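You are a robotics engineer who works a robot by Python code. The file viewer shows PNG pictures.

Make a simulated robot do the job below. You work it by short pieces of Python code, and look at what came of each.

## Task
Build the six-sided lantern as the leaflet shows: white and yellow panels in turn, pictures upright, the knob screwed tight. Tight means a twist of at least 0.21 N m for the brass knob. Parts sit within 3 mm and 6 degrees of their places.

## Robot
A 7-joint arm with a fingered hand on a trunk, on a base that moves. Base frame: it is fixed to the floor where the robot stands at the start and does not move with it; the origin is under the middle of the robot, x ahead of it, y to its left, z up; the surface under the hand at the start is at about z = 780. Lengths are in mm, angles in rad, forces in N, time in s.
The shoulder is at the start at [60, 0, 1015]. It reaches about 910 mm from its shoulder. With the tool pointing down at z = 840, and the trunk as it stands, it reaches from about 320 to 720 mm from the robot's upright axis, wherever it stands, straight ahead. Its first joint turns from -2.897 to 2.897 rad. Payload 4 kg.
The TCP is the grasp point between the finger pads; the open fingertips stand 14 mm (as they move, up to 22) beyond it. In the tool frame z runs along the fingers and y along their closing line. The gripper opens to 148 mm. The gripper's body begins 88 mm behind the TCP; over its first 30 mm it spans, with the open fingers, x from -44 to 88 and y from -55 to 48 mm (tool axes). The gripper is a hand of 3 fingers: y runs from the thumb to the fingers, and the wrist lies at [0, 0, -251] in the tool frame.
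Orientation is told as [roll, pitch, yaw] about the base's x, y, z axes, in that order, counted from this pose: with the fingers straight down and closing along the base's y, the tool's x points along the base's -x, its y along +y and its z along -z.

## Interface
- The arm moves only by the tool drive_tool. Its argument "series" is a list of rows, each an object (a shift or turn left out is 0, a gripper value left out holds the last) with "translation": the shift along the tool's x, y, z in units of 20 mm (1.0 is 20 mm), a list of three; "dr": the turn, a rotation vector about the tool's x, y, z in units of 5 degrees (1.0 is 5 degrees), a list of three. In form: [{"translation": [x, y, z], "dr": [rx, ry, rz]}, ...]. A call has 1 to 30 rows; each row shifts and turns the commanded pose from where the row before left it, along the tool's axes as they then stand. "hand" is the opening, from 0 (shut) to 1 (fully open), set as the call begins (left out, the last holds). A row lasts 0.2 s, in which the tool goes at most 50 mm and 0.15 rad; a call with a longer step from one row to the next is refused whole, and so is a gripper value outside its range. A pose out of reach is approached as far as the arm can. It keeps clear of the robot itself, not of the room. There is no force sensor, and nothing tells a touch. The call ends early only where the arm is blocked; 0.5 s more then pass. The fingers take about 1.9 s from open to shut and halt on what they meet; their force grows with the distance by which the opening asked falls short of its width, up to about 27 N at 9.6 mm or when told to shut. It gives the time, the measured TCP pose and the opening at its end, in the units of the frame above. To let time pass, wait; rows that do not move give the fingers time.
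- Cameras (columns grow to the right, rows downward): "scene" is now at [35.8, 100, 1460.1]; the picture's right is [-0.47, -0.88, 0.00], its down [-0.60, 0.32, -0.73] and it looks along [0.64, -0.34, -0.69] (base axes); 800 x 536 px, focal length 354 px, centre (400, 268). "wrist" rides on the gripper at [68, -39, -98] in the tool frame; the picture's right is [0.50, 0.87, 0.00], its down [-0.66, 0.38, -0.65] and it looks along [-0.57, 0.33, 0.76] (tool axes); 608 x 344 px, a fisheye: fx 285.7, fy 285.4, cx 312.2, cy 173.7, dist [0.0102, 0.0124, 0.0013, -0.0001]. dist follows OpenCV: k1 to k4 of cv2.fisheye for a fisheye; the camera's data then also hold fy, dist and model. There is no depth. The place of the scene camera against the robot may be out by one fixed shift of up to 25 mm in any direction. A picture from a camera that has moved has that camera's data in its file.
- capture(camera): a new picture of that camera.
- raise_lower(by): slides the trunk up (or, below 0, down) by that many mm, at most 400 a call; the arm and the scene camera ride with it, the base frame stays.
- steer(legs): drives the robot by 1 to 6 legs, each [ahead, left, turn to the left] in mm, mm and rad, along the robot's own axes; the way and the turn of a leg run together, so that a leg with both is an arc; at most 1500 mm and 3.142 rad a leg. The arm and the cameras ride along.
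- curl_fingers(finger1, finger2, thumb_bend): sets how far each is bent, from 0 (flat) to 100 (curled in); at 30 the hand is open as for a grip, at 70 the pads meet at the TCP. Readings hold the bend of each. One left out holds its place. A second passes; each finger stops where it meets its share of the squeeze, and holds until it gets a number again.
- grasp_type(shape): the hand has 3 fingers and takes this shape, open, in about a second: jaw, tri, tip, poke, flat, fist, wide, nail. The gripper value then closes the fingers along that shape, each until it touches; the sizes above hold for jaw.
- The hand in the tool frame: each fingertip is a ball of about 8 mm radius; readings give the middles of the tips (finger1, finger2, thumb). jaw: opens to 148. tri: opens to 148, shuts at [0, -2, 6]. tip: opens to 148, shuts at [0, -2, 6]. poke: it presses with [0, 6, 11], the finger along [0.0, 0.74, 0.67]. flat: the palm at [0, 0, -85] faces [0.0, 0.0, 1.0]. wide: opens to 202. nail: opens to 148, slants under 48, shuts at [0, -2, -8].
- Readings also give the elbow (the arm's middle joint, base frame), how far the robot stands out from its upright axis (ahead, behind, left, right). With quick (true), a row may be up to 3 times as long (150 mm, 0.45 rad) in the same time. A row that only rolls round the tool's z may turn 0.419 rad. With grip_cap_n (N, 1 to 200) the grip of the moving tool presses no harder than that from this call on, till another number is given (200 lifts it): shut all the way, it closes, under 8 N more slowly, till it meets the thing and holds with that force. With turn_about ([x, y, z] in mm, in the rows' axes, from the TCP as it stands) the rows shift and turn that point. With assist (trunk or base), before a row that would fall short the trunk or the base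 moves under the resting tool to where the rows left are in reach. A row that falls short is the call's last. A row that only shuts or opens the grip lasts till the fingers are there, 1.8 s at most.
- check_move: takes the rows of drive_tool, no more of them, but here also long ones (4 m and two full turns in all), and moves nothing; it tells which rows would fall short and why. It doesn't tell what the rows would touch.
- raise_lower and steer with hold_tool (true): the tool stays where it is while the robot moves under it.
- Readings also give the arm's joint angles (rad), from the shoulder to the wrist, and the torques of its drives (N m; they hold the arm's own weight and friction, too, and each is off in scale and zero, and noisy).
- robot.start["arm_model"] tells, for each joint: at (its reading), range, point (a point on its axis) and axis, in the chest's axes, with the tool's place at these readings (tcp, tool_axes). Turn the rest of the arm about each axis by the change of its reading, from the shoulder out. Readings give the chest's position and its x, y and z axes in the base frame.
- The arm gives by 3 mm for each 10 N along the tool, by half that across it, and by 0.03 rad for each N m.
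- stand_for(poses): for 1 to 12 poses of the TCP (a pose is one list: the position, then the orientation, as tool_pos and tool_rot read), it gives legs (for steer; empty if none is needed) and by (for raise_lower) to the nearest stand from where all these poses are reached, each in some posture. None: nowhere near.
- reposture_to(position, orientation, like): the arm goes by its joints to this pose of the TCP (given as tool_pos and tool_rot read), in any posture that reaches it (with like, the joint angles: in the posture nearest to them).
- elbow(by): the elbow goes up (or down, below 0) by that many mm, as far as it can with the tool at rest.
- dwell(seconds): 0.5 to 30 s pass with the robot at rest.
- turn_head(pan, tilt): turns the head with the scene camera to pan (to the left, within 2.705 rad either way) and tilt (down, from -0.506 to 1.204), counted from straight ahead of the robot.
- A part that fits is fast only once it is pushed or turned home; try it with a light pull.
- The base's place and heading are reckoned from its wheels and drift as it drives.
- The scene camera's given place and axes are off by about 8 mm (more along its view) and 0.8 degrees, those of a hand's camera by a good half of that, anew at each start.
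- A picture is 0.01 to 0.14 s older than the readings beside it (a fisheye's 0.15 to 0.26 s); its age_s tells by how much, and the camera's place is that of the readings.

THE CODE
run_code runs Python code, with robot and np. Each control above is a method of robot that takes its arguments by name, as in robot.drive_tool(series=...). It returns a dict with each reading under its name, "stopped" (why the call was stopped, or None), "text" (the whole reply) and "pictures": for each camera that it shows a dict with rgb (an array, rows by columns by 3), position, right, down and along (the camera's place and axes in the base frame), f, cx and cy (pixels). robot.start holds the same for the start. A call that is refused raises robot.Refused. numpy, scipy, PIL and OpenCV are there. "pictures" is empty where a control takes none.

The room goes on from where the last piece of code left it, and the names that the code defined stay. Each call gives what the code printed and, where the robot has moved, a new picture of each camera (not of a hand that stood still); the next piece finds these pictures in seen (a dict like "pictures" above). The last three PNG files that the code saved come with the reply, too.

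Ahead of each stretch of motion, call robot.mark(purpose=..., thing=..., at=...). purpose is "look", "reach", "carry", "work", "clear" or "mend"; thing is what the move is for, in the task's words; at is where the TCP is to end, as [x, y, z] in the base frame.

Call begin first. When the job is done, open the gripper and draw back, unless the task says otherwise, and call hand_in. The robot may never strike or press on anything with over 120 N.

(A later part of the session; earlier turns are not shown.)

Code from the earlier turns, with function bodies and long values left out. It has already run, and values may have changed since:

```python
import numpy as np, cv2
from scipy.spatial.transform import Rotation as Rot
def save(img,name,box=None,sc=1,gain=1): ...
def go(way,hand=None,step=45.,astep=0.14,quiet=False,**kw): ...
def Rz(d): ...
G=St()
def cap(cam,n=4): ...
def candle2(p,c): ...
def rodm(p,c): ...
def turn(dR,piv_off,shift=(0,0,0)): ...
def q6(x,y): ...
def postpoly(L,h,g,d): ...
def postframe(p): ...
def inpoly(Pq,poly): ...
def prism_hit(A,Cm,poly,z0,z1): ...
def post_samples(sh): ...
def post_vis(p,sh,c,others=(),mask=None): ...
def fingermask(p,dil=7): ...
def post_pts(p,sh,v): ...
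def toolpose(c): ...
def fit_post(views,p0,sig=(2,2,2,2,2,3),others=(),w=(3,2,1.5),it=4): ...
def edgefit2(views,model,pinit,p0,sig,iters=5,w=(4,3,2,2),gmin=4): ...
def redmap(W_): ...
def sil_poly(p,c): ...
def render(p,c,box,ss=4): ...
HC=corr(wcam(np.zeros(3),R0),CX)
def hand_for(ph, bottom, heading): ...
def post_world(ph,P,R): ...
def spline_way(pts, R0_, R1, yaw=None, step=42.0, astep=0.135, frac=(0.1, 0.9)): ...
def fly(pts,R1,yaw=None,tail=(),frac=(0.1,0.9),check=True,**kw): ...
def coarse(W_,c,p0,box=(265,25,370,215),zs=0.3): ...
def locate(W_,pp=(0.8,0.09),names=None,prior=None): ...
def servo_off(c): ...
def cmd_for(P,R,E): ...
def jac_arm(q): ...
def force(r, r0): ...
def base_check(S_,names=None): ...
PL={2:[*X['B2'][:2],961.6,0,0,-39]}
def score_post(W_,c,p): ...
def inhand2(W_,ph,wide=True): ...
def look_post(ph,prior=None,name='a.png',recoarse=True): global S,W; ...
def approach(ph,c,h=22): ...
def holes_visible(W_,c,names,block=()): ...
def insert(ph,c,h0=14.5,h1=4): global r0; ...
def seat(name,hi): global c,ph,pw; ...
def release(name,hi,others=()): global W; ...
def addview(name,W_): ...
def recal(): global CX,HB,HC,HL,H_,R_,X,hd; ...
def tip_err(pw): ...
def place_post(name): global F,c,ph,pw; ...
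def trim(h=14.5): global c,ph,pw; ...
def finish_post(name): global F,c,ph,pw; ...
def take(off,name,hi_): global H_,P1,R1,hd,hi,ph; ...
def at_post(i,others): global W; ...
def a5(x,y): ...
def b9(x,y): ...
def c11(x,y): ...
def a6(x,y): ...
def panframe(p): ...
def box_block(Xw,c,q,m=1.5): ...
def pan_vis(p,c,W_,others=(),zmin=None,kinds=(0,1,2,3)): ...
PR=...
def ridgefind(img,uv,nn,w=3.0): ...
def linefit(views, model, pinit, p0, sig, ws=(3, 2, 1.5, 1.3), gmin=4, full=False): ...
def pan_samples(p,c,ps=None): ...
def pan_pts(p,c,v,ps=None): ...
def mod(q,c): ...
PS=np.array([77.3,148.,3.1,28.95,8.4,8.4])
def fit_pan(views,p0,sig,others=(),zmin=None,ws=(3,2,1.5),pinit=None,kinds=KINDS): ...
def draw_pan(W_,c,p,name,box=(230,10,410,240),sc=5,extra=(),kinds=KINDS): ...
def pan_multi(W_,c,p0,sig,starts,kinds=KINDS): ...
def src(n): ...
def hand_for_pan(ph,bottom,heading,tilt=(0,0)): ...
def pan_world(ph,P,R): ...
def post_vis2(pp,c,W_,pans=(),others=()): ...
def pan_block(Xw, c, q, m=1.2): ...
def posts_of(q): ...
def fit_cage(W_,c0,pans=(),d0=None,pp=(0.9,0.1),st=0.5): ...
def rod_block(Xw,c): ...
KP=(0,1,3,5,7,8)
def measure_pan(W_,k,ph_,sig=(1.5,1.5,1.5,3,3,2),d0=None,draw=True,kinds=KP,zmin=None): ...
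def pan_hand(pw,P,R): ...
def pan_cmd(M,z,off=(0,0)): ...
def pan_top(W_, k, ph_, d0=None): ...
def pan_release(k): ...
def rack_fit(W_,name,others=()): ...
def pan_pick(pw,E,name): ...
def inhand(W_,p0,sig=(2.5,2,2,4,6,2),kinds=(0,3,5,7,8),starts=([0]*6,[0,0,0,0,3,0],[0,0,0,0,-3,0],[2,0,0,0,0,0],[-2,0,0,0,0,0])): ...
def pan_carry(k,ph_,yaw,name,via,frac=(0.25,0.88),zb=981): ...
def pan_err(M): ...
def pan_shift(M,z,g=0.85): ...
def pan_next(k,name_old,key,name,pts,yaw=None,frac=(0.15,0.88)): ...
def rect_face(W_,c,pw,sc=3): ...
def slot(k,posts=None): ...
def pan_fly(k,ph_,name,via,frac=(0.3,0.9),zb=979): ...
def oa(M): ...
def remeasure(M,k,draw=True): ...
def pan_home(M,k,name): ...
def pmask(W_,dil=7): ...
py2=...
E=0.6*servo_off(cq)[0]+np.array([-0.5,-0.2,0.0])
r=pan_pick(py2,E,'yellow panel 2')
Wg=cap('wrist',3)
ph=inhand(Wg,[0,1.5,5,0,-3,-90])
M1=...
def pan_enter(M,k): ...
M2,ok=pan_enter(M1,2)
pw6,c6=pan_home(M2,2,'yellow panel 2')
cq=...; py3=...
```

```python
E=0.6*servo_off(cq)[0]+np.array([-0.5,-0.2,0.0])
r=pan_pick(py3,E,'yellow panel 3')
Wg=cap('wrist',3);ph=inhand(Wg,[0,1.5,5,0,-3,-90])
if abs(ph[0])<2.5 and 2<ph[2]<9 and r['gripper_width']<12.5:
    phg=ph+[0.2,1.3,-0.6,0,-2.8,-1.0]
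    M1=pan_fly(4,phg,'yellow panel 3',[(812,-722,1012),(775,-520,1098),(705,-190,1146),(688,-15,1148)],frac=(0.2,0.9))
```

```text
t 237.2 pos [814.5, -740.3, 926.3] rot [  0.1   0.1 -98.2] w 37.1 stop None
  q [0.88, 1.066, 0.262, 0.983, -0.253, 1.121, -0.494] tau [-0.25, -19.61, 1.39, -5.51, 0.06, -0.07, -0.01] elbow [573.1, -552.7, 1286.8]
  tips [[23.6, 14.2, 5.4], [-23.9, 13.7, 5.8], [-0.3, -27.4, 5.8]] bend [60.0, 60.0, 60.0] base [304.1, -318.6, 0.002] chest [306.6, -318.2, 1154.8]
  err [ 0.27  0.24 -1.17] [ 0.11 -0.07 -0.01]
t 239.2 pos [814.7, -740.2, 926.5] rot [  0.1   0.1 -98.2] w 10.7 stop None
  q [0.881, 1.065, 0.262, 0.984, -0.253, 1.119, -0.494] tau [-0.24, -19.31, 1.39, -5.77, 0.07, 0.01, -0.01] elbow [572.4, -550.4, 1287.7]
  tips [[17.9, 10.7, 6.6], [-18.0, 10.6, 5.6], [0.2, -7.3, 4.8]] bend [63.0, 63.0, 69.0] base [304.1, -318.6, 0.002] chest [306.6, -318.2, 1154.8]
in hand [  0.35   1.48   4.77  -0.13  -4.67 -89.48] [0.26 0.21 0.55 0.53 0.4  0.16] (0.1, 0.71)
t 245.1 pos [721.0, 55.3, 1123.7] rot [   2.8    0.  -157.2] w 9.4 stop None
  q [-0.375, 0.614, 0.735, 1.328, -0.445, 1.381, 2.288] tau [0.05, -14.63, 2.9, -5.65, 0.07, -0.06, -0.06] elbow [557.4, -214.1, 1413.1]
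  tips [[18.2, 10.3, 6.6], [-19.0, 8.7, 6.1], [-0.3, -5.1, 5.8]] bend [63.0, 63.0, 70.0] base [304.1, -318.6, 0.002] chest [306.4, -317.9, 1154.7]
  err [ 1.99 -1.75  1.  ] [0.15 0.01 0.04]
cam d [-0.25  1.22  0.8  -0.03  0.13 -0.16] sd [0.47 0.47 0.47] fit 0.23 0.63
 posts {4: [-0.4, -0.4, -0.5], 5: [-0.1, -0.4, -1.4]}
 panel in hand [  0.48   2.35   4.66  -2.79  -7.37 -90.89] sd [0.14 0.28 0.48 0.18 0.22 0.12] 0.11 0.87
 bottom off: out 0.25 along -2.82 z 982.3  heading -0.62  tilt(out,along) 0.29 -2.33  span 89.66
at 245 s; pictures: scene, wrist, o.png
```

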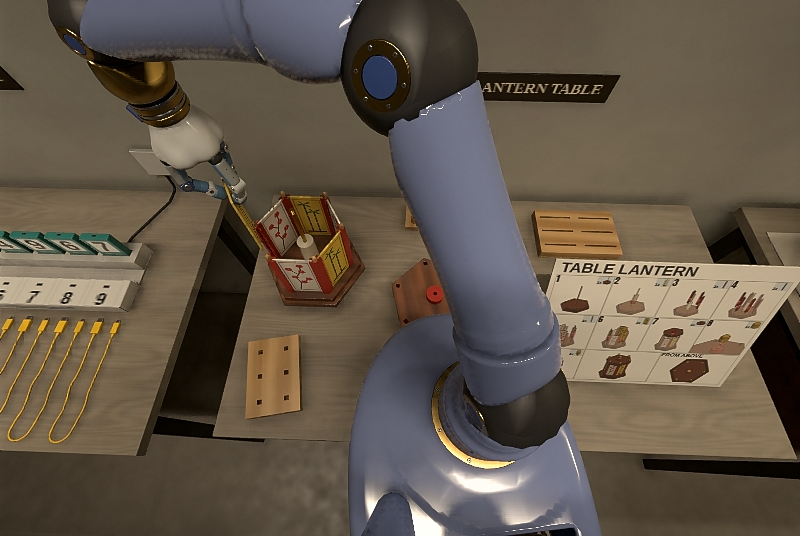

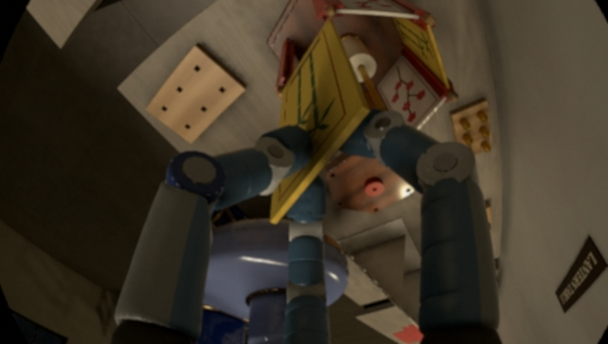

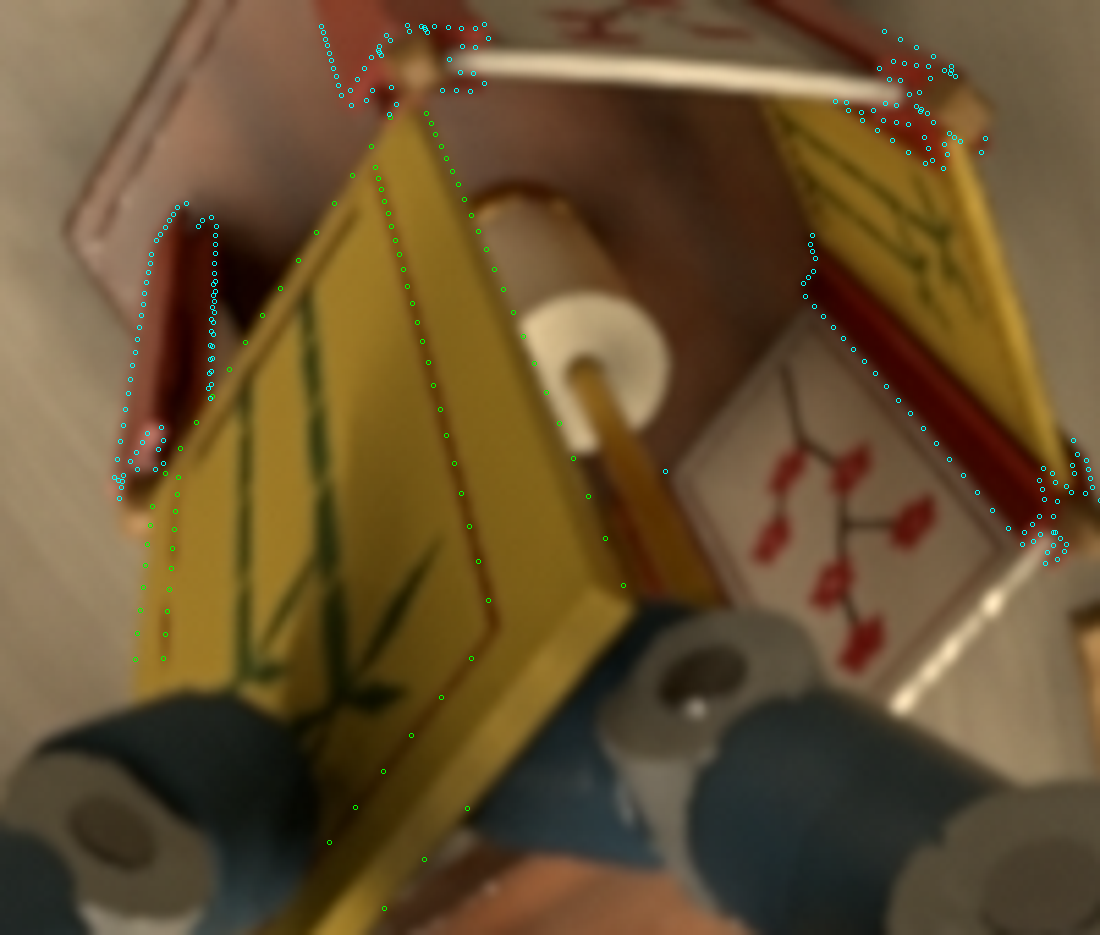

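```python
M2,ok=pan_enter(M1,4)
```

```text
cam d [ 0.14  0.7   0.39  0.    0.18 -0.22] sd [0.46 0.45 0.43] fit 0.26 0.61
 posts {4: [-0.2, 0.0, 0.5], 5: [-0.3, 1.1, 0.4]}
 panel in hand [  0.01   2.5    5.85   2.5   -8.04 -91.31] sd [0.13 0.28 0.5  0.21 0.24 0.17] 0.14 0.57
 bottom off: out 1.04 along 4.33 z 966.2  heading 0.11  tilt(out,along) 1.77 4.36  span 89.73
cam d [ 0.07  0.89  0.43 -0.12  0.21 -0.31] sd [0.46 0.45 0.49] fit 0.26 0.44
 posts {4: [-1.2, -1.2, -0.6], 5: [0.2, -0.3, 0.6]}
 panel in hand [ -0.21   2.96   6.17   7.42  -9.54 -91.22] sd [0.18 0.34 0.61 0.2  0.39 0.22] 0.17 0.52
 bottom off: out 2.94 along 6.17 z 966.0  heading -0.30  tilt(out,along) 3.04 9.57  span 88.30
cam d [ 0.8   0.22 -0.51 -0.1   0.12 -0.2 ] sd [0.46 0.44 0.44] fit 0.19 0.56
 posts {4: [0.9, 0.6, 0.3], 5: [-0.2, 0.5, 0.3]}
 panel in hand [  1.01   3.37   5.26   7.34  -8.   -91.75] sd [0.18 0.33 0.56 0.22 0.42 0.18] 0.17 0.47
 bottom off: out -2.65 along 3.21 z 961.8  heading -0.81  tilt(out,along) 1.43 9.19  span 91.01
cam d [ 0.79  0.78  1.23  0.2   0.29 -0.3 ] sd [0.46 0.47 0.5 ] fit 0.37 0.31
 posts {4: [-1.6, 1.5, 0.5], 5: [0.2, 0.7, -0.2]}
 panel in hand [  1.02   3.3    5.11   8.24  -6.79 -92.08] sd [0.18 0.35 0.6  0.21 0.4  0.18] 0.22 0.49
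 bottom off: out -3.03 along 0.28 z 962.6  heading -2.34  tilt(out,along) -0.04 10.84  span 88.62
not centred
at 248 s; pictures: scene, wrist, o.png
```

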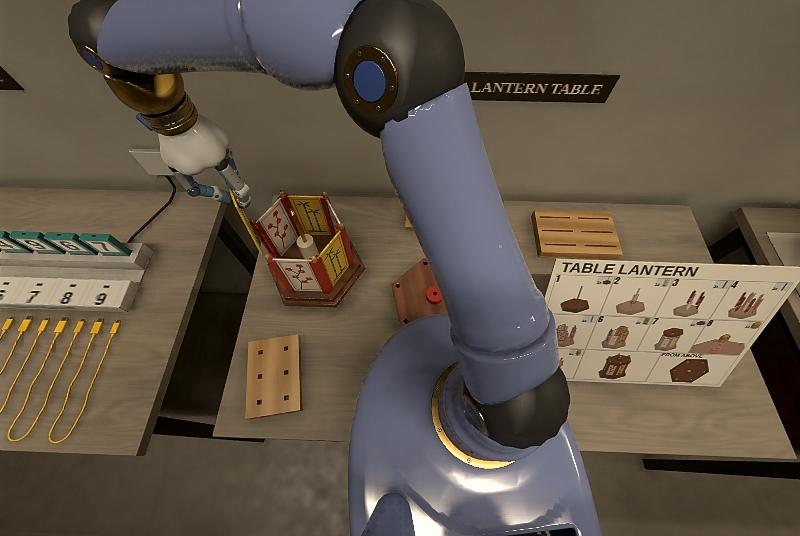

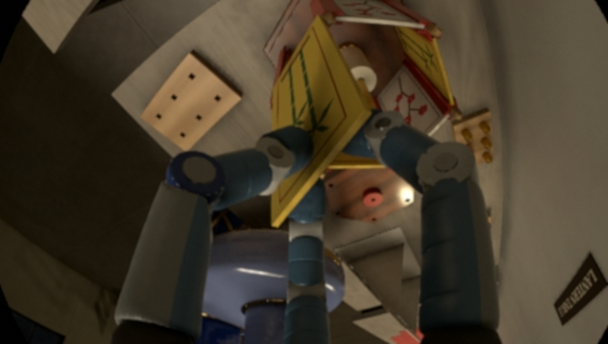

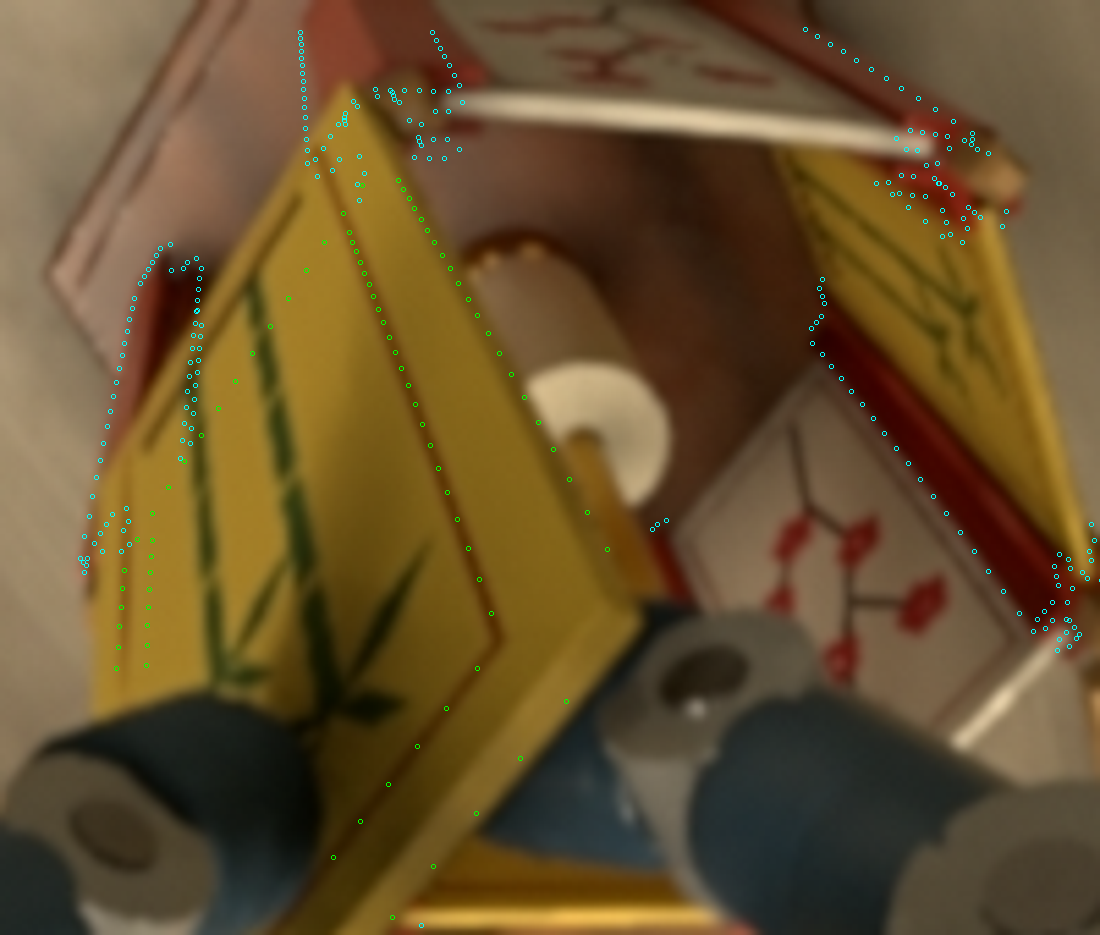

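```python
for rr in G.log[-6:]: print(rr['time_s'],rr['tool_pos'],np.degrees(rr['tool_rot']).round(2),rr['joint torques'],rr['fingertips'])
W1b=cap('wrist',6);W1b['stand']=2
starts=[[0,0,dz,dx,dy,0] for dx in (0,5,10) for dy in (-8,-14,-20,-26) for dz in (0,)]
o=pan_multi(W1b,HC,np.array([0.5,3,6,0,-8,-91.]),(3,3,4,15,25,3),[np.array(s,float) for s in starts],KP);print(o)
draw_pan(W1b,HC,o[0],'o.png',(250,0,410,240),4,kinds=KP)
S=cap('scene',6);save(S['rgb'],'s.png',(200,160,380,320),6,1.3)
```

```text
239.2 [814.7, -740.2, 926.5] [  0.11   0.11 -98.2 ] [-0.24, -19.31, 1.39, -5.77, 0.07, 0.01, -0.01] [[17.9, 10.7, 6.6], [-18.0, 10.6, 5.6], [0.2, -7.3, 4.8]]
245.1 [721.0, 55.3, 1123.7] [   2.75    0.   -157.22] [0.05, -14.63, 2.9, -5.65, 0.07, -0.06, -0.06] [[18.2, 10.3, 6.6], [-19.0, 8.7, 6.1], [-0.3, -5.1, 5.8]]
245.9 [720.3, 56.6, 1107.7] [   2.41   -0.63 -156.76] [0.09, -13.81, 2.57, -5.11, 0.05, -0.08, -0.06] [[18.2, 10.3, 6.6], [-19.0, 8.7, 6.1], [-0.3, -5.1, 5.8]]
246.5 [722.8, 56.6, 1106.3] [   2.41   -0.63 -156.76] [-0.43, -13.71, 2.57, -5.33, -0.01, -0.11, 0.0] [[18.2, 10.3, 6.6], [-19.0, 8.7, 6.1], [-0.3, -5.1, 5.8]]
247.2 [727.6, 55.7, 1104.2] [   2.41   -0.63 -156.76] [-0.29, -15.0, 2.91, -5.74, -0.02, -0.09, -0.01] [[18.2, 10.3, 6.6], [-19.0, 8.7, 6.1], [-0.3, -5.1, 5.8]]
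248.0 [730.6, 59.6, 1103.9] [   2.92   -0.8  -156.82] [-0.33, -14.88, 2.73, -6.07, -0.07, 0.04, 0.0] [[18.2, 10.3, 6.6], [-19.0, 8.7, 6.1], [-0.3, -5.1, 5.8]]
(array([  0.71,   3.37,   5.97,  -1.22, -17.61, -90.88]), array([0.22, 0.18, 0.46, 0.24, 0.19, 0.13]), 0.1, 0.84)
at 248 s; pictures: o.png, s.png
```

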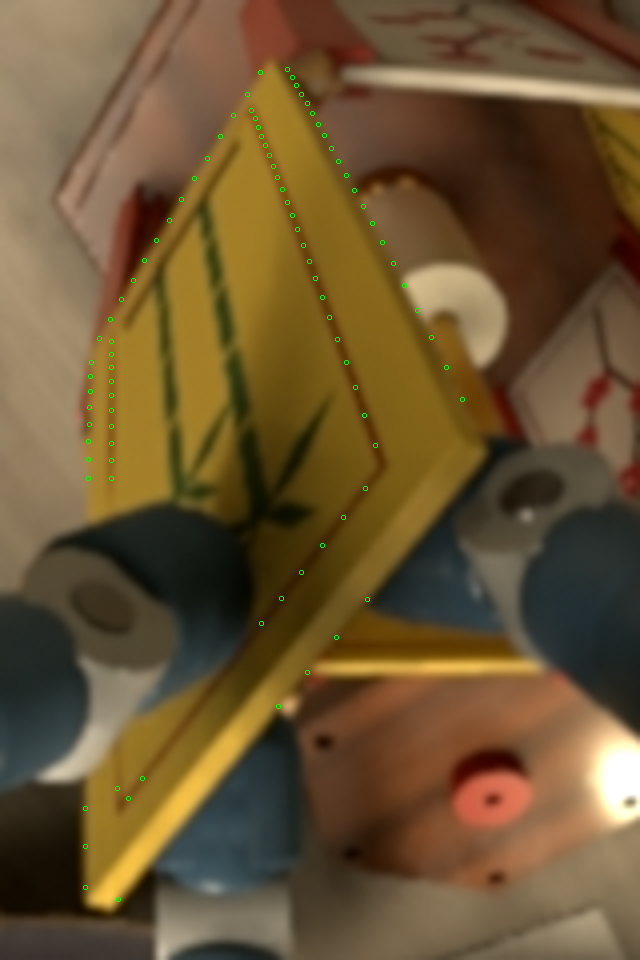

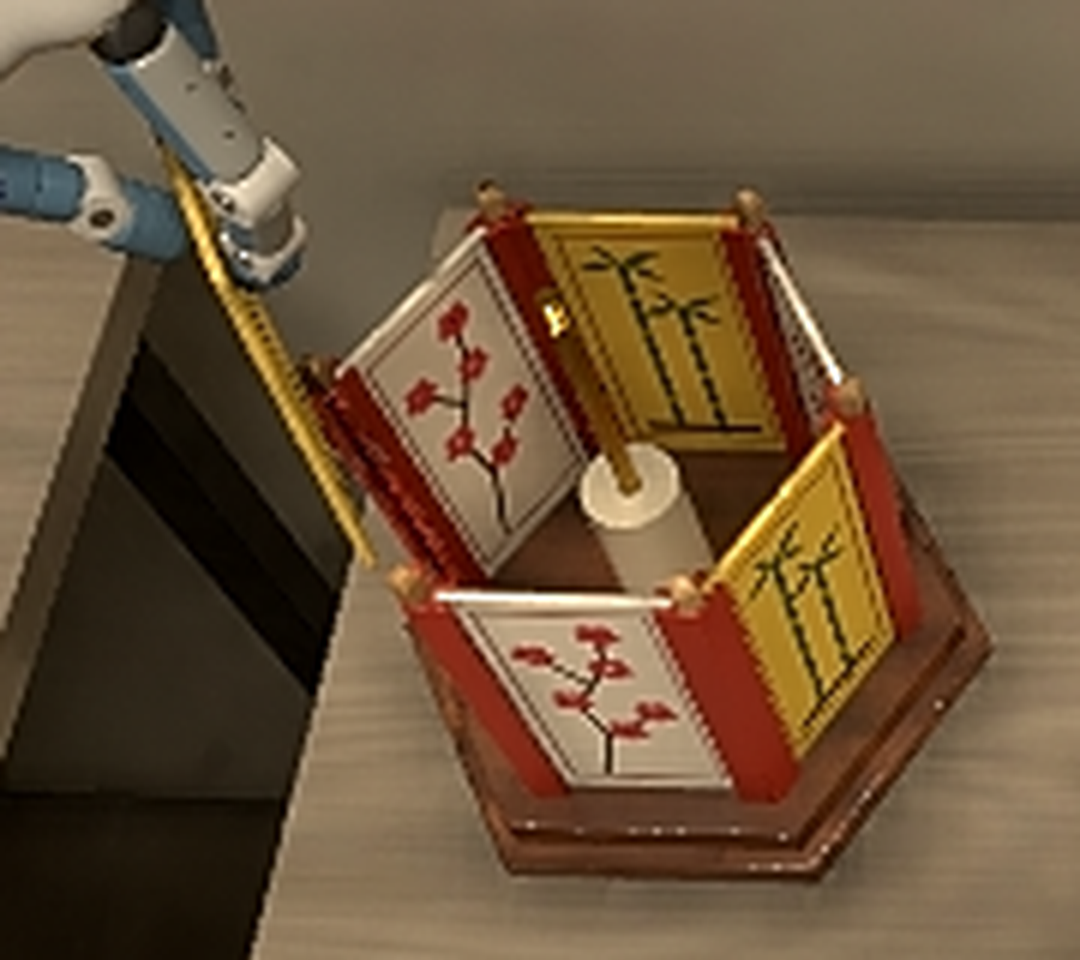

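```python
Mb=measure_pan(W1b,4,o[0],d0=M1['c']['d']);pw=Mb['pw'];O,F=panframe(pw)
for e in (1,-1): print(O+F@np.array([0,e*38.65,-148]))
print(PL[4][:2],PL[5][:2])
```

```text
cam d [-1.09  1.09 -0.14  0.18  0.06 -0.19] sd [0.46 0.45 0.46] fit 0.22 0.57
 posts {4: [0.9, -0.3, -0.6], 5: [-0.5, 0.5, -0.5]}
 panel in hand [  0.71   3.37   5.97  -1.22 -17.48 -90.83] sd [0.13 0.25 0.43 0.18 0.23 0.13] 0.11 0.84
 bottom off: out 9.59 along -8.16 z 961.9  heading 0.70  tilt(out,along) 10.35 1.10  span 91.09
[688.01  51.91 962.55]
[759.61  81.04 962.04]
[np.float64(761.1488580381323), np.float64(71.52228729726964)] [np.float64(677.8565504392205), np.float64(37.42842428868322)]
at 248 s; pictures: o.png
```

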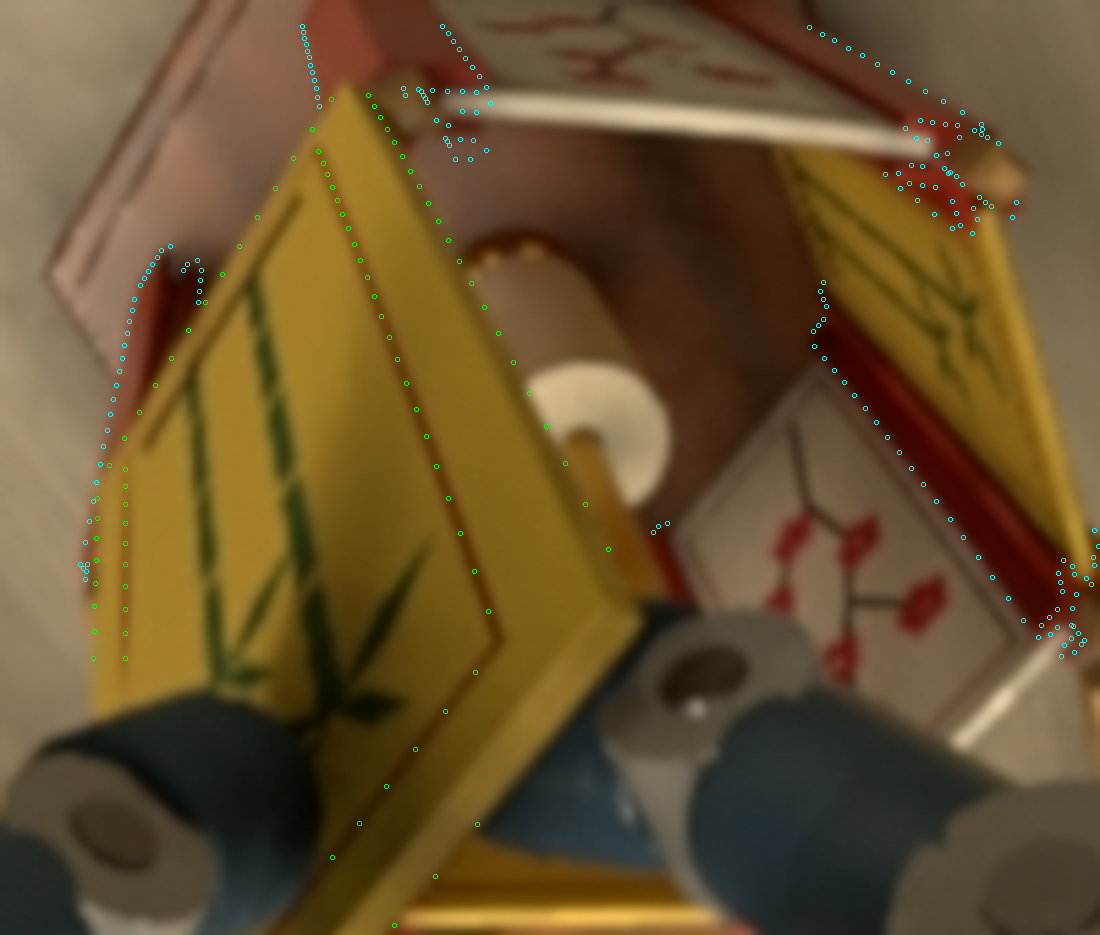

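```python
def remeasure(M,k,draw=True):
    W_=cap('wrist',4);W_['stand']=2
    o=pan_multi(W_,HC,np.array(M['ph']),(1.5,1.5,3,6,15,2),[np.zeros(6)],KP)
    if o[3]<0.8:
        st=[np.array([0,0,0,dx,dy,0.]) for dx in (0,-3,3) for dy in (0,-4,4,-8,8,-12,12)];o=pan_multi(W_,HC,np.array(M['ph']),(1.5,1.5,3,6,15,2),st,KP)
    M2_=measure_pan(W_,k,o[0],d0=M['c']['d'],draw=draw);M2_['W']=W_;M2_['q']=o[3];return M2_
robot.mark(purpose='mend',thing='yellow panel 3',at=[722.,52.,1121.])
av=np.array([-np.sin(np.radians(Mb['hd'])),np.cos(np.radians(Mb['hd'])),0]);nv=np.array([np.cos(np.radians(Mb['hd'])),np.sin(np.radians(Mb['hd'])),0])
dR=Rot.from_rotvec(np.cross([0,0,-1.],-nv)*np.radians(1.5)).as_matrix()
print(dR@np.array([0,0,-148.])@nv)
P=G.P.copy();r=go([(P+[0,0,14]+av*2,G.R),(P+[0,0,17.5]+av*8.2-nv*1.5,dR@G.R)],step=8)
M1=remeasure(Mb,4)
```

```text
-3.874188349565227
t 249.0 pos [722.2, 56.1, 1121.7] rot [   4.2   -0.6 -156.8] w 9.4 stop None
  q [-0.405, 0.634, 0.707, 1.299, -0.454, 1.408, 2.278] tau [-0.62, -14.68, 2.73, -5.98, -0.07, 0.07, -0.04] elbow [560.2, -208.5, 1409.5]
  tips [[18.2, 10.3, 6.6], [-19.0, 8.7, 6.1], [-0.3, -5.1, 5.8]] bend [63.0, 63.0, 70.0] base [304.1, -318.6, 0.002] chest [306.6, -318.0, 1154.7]
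  err [-0.04  0.75  1.24] [0.15 0.01 0.02]
cam d [ 0.02  0.9  -0.43  0.12  0.06 -0.2 ] sd [0.46 0.46 0.47] fit 0.24 0.63
 posts {4: [-0.0, -0.2, -0.4], 5: [-0.2, 0.1, -0.4]}
 panel in hand [  0.75   3.24   5.65  -1.55 -14.78 -90.7 ] sd [0.13 0.3  0.48 0.17 0.26 0.12] 0.13 0.86
 bottom off: out 2.41 along -1.92 z 979.5  heading 0.24  tilt(out,along) 4.10 0.30  span 90.06
at 249 s; pictures: scene, wrist, o.png
```

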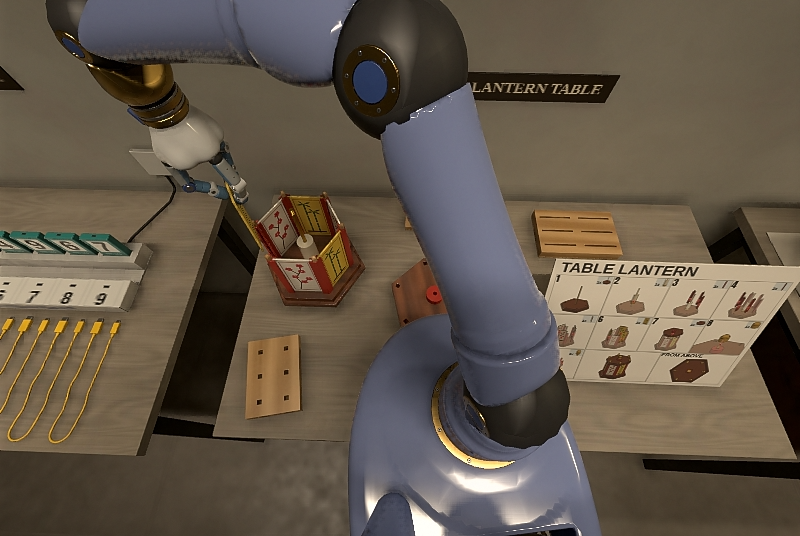

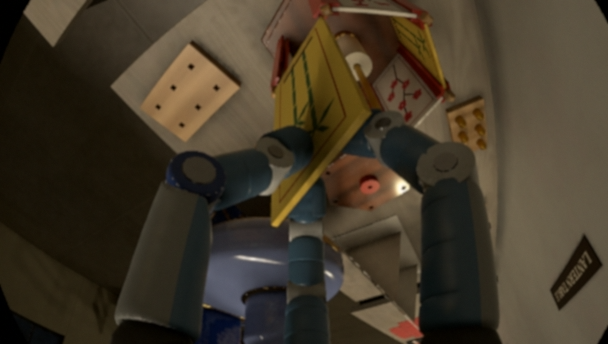

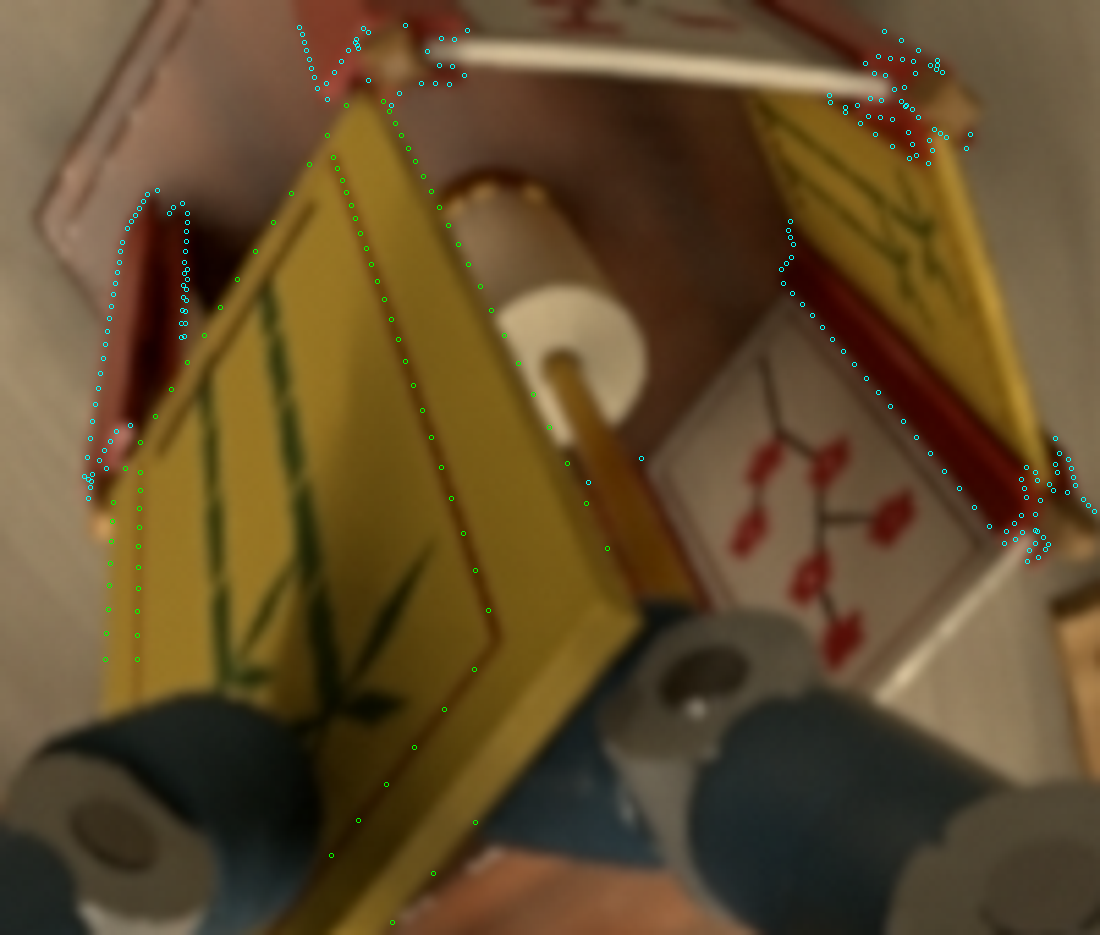

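```python
robot.mark(purpose='carry',thing='yellow panel 3',at=[721.,53.,953.])
r=go([pan_shift(M1,976.5,0.95)],step=8)
M2=remeasure(M1,4)
```

```text
t 249.5 pos [721.8, 53.9, 1117.2] rot [   4.2   -0.8 -156.9] w 9.4 stop None
  q [-0.398, 0.628, 0.707, 1.319, -0.452, 1.395, 2.278] tau [-0.13, -14.34, 2.77, -5.96, -0.01, 0.01, -0.03] elbow [559.0, -211.1, 1412.5]
  tips [[18.2, 10.3, 6.6], [-19.0, 8.7, 6.1], [-0.3, -5.1, 5.8]] bend [63.0, 63.0, 70.0] base [304.1, -318.6, 0.002] chest [306.7, -317.9, 1154.7]
  err [ 0.4   1.36 -0.24] [ 0.08  0.17 -0.09]
cam d [ 0.12  0.46  0.62 -0.    0.09 -0.24] sd [0.46 0.46 0.46] fit 0.28 0.61
 posts {4: [0.4, -0.2, 0.2], 5: [0.2, -0.1, -1.1]}
 panel in hand [  0.86   3.23   5.52  -1.67 -14.65 -90.81] sd [0.15 0.3  0.48 0.18 0.25 0.12] 0.1 0.87
 bottom off: out -0.93 along 0.78 z 976.0  heading -0.12  tilt(out,along) 3.66 0.69  span 90.13
at 250 s; pictures: scene, wrist, o.png
```

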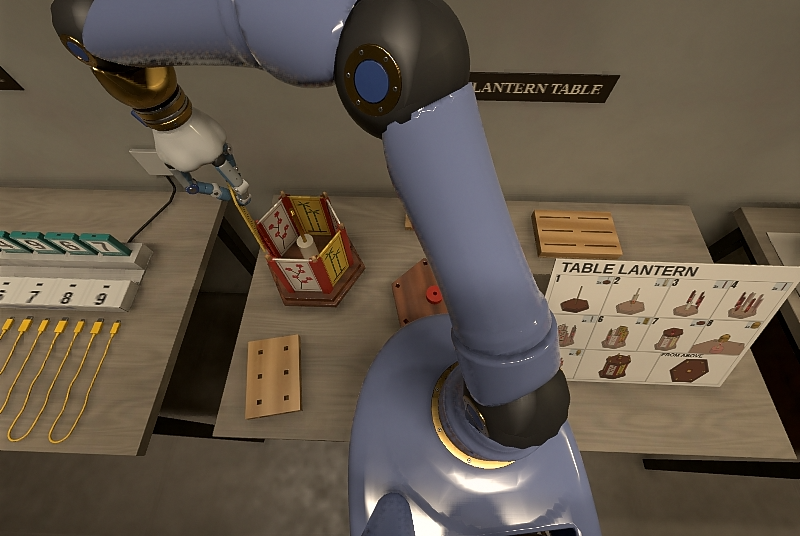

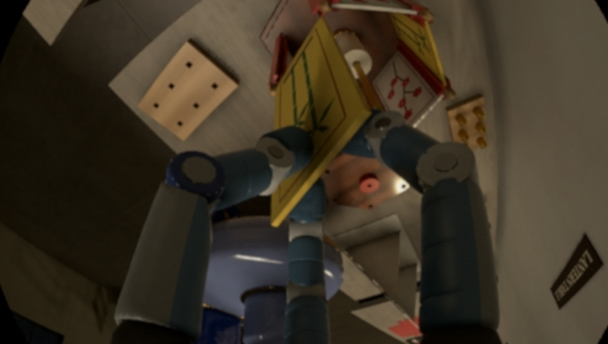

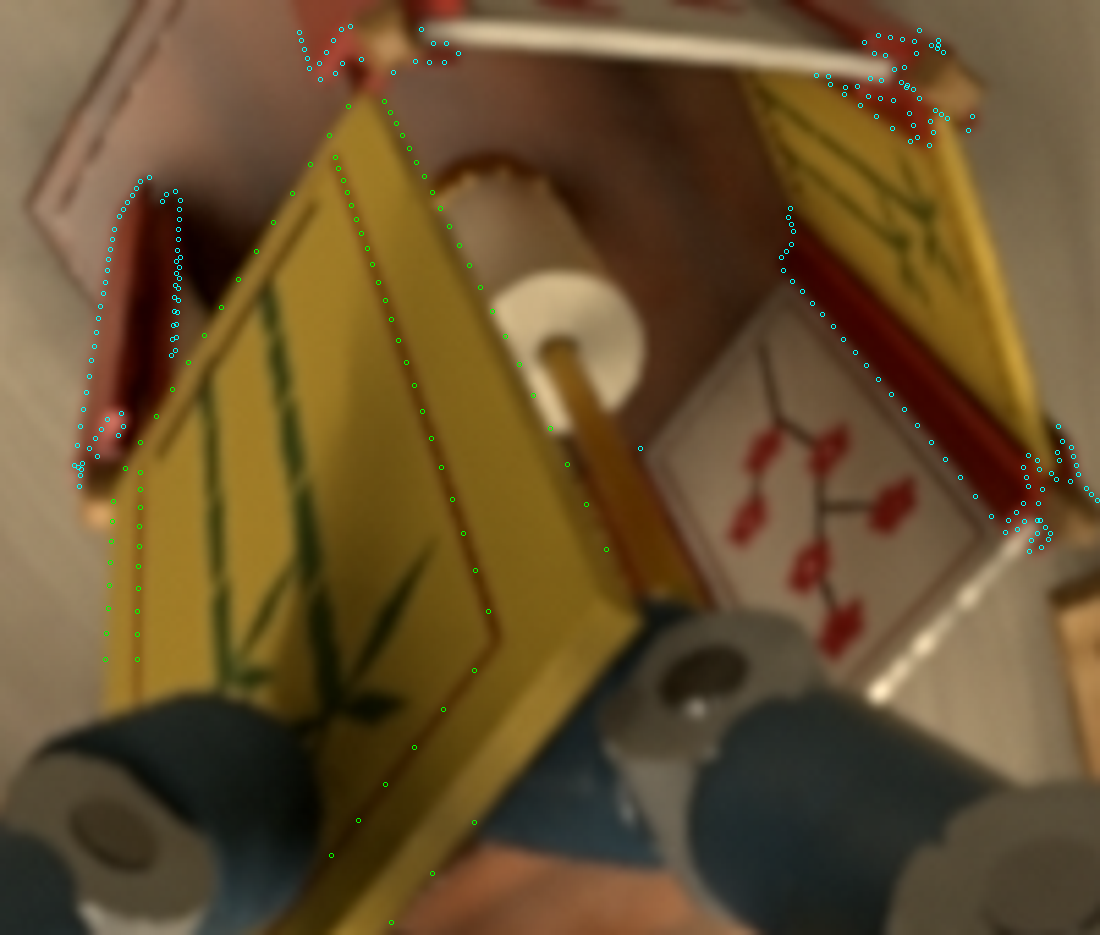

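```python
P,R=pan_shift(M2,973.5,0.7)
r=go([(P,R),(P+[0,0,-9],R)],step=5)
M3=remeasure(M2,4)
```

```text
t 250.4 pos [722.3, 53.0, 1106.8] rot [   4.2   -0.8 -156.9] w 9.4 stop None
  q [-0.4, 0.635, 0.7, 1.342, -0.456, 1.367, 2.285] tau [-0.48, -14.57, 2.63, -5.59, -0.08, -0.04, 0.03] elbow [561.8, -210.3, 1409.8]
  tips [[18.2, 10.3, 6.6], [-19.0, 8.7, 6.1], [-0.3, -5.1, 5.8]] bend [63.0, 63.0, 70.0] base [304.1, -318.6, 0.002] chest [306.6, -317.9, 1154.7]
  err [ 0.64 -0.35  0.91] [ 0.08  0.17 -0.09]
cam d [ 0.75  0.98  1.01 -0.05  0.1  -0.25] sd [0.45 0.45 0.44] fit 0.27 0.64
 posts {4: [0.3, -0.3, -0.2], 5: [-0.0, -0.1, -1.4]}
 panel in hand [  0.87   3.22   5.56  -1.78 -14.68 -90.84] sd [0.14 0.28 0.43 0.17 0.23 0.12] 0.12 0.89
 bottom off: out -0.54 along -0.22 z 966.1  heading 0.00  tilt(out,along) 3.49 0.66  span 90.21
at 250 s; pictures: scene, wrist, o.png
```

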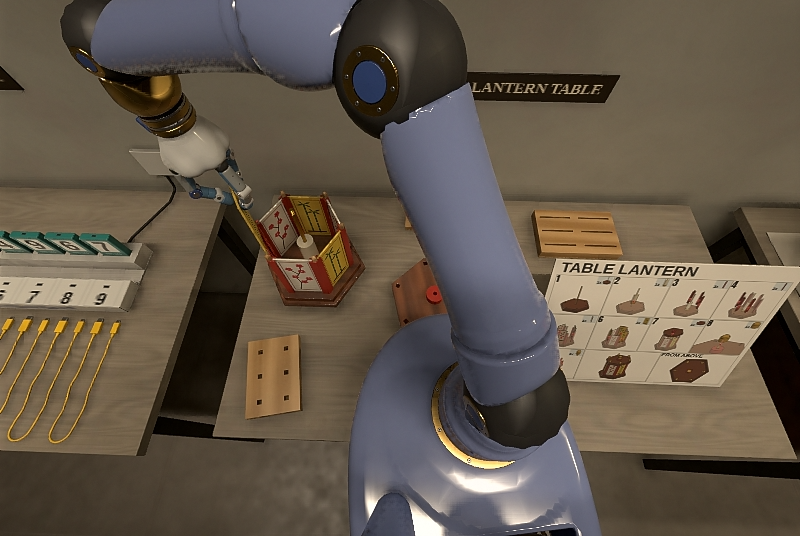

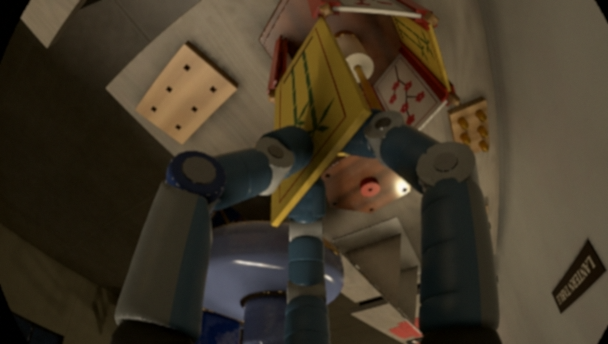

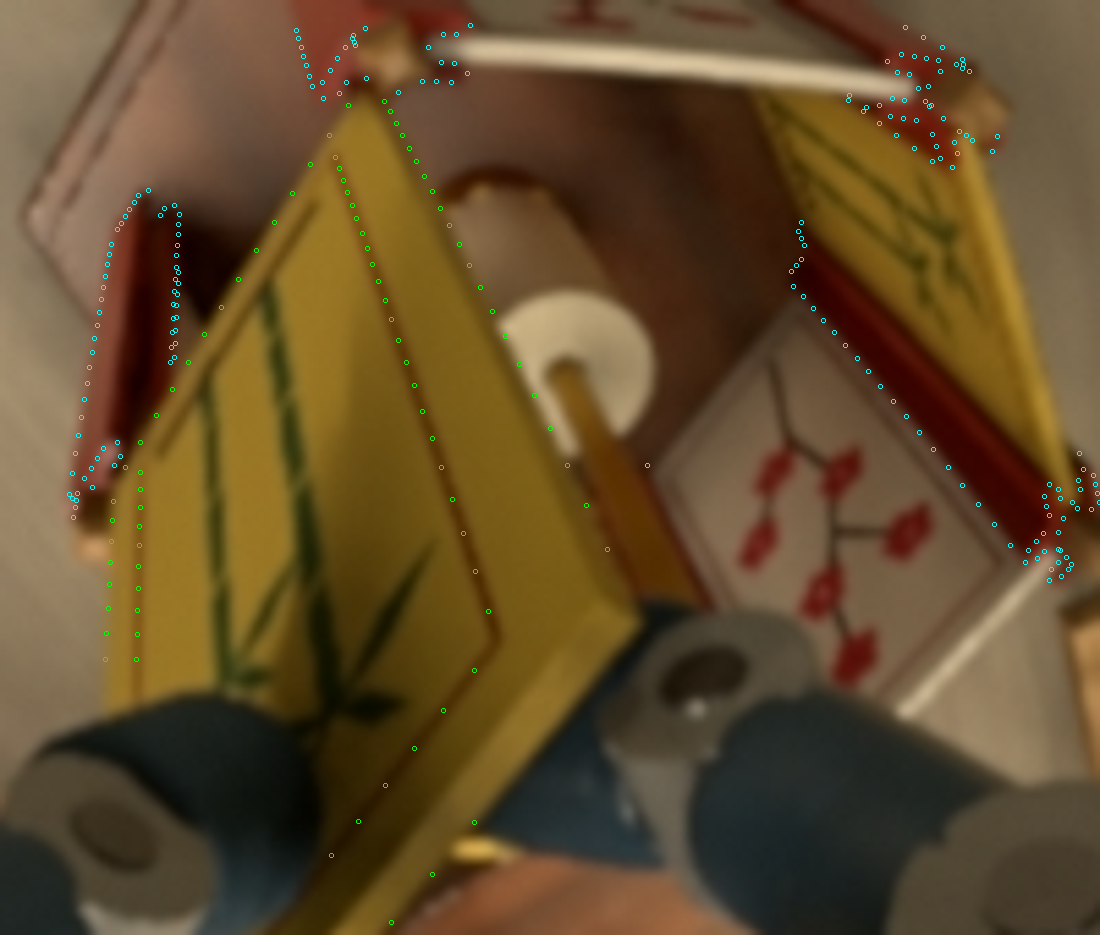

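```python
P,R=pan_shift(M3,963,0.9);rf=G.r
r=go([(P,R),(P+[0,0,-9],R)],step=4.5);print(force(r,rf))
M4=remeasure(M3,4)
```

```text
t 251.3 pos [721.8, 53.0, 1096.4] rot [   4.2   -0.8 -156.9] w 9.4 stop None
  q [-0.4, 0.644, 0.691, 1.367, -0.461, 1.335, 2.292] tau [-0.3, -15.0, 2.88, -5.73, 0.02, -0.02, -0.02] elbow [563.1, -209.4, 1407.3]
  tips [[18.2, 10.3, 6.6], [-19.0, 8.7, 6.1], [-0.3, -5.1, 5.8]] bend [63.0, 63.0, 70.0] base [304.1, -318.6, 0.002] chest [306.7, -317.9, 1154.7]
  err [ 0.5  -0.73  2.62] [ 0.08  0.17 -0.09]
[ 0.31  0.43 -1.06]
cam d [ 0.73  1.    0.61 -0.09  0.1  -0.25] sd [0.44 0.44 0.43] fit 0.24 0.64
 posts {4: [0.5, -0.3, 0.6], 5: [0.0, -0.1, -0.6]}
 panel in hand [  0.64   3.09   6.05  -1.5  -15.44 -90.93] sd [0.13 0.26 0.41 0.18 0.22 0.12] 0.11 0.86
 bottom off: out 0.87 along 0.24 z 954.9  heading -0.11  tilt(out,along) 4.20 1.12  span 90.33
at 251 s; pictures: scene, wrist, o.png
```

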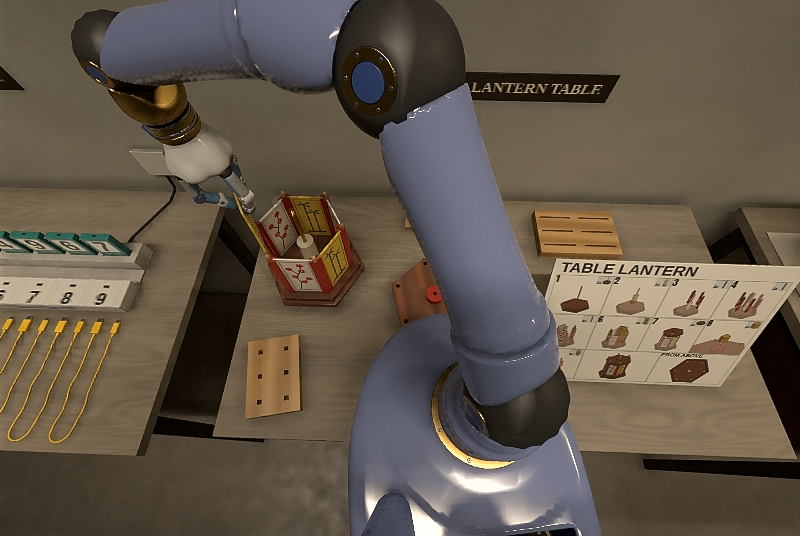

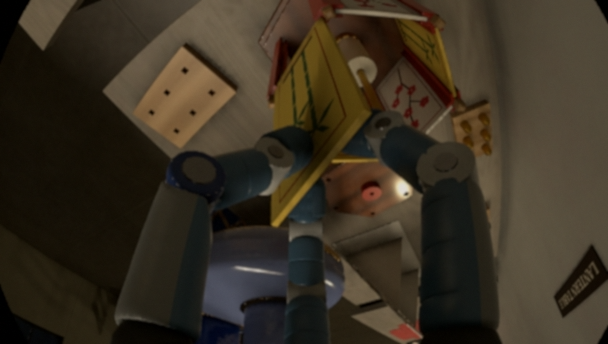

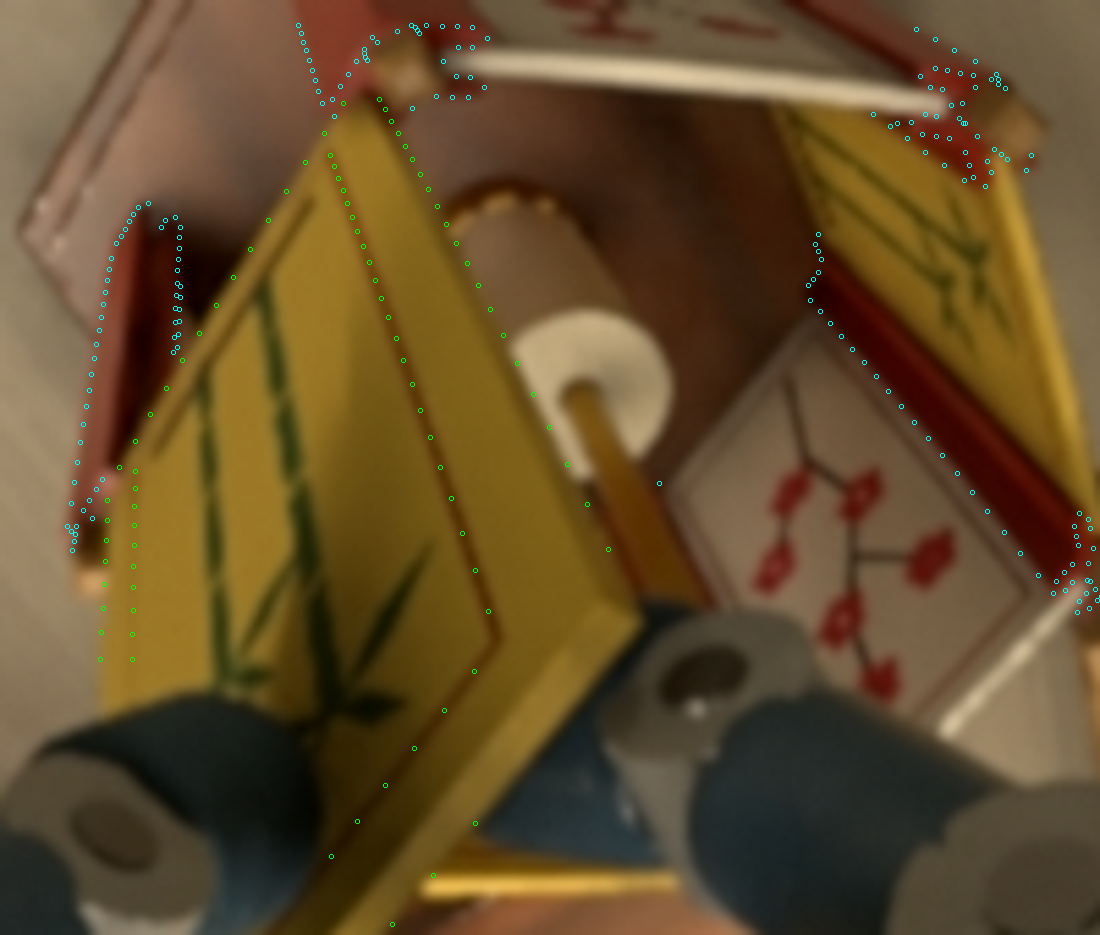

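```python
M4['pw'][3:5]*=1.0
pw6,c6=pan_home(M4,4,'yellow panel 3');save(M4['Wh']['rgb'],'h.png',None,1.5,1.5)
```

```text
t 253.7 pos [720.7, 57.2, 952.1] rot [   5.2   -0.3 -156.8] w 9.0 stop None
  q [-0.45, 0.829, 0.611, 1.522, -0.611, 1.035, 2.428] tau [-0.19, -14.95, 2.8, -4.21, 0.0, -0.09, 0.02] elbow [596.0, -179.4, 1360.1]
  tips [[18.2, 10.3, 6.6], [-19.0, 8.7, 6.1], [0.3, -6.0, 4.5]] bend [63.0, 63.0, 70.0] base [304.1, -318.6, 0.002] chest [306.6, -317.9, 1154.0]
  err [1.46 0.71 3.26] [ 0.2  -0.09 -0.03]
cam d [ 0.21  0.4  -0.72 -0.05  0.16 -0.06] posts [[-0.4, 0.0, 0.5], [0.0, 0.0, -0.0], [-0.1, -0.0, 0.2], [0.1, 0.0, 0.3], [0.2, 0.1, 0.6], [0.5, 0.2, -0.5]]
top [720.03  54.13 954.58   0.1   -0.27 112.22] [0.57 0.41 0.64 0.29 0.24 0.16] 0.1 0.56 expected from the hand 957.9
at 254 s; pictures: scene, wrist, o.png, h.png
```

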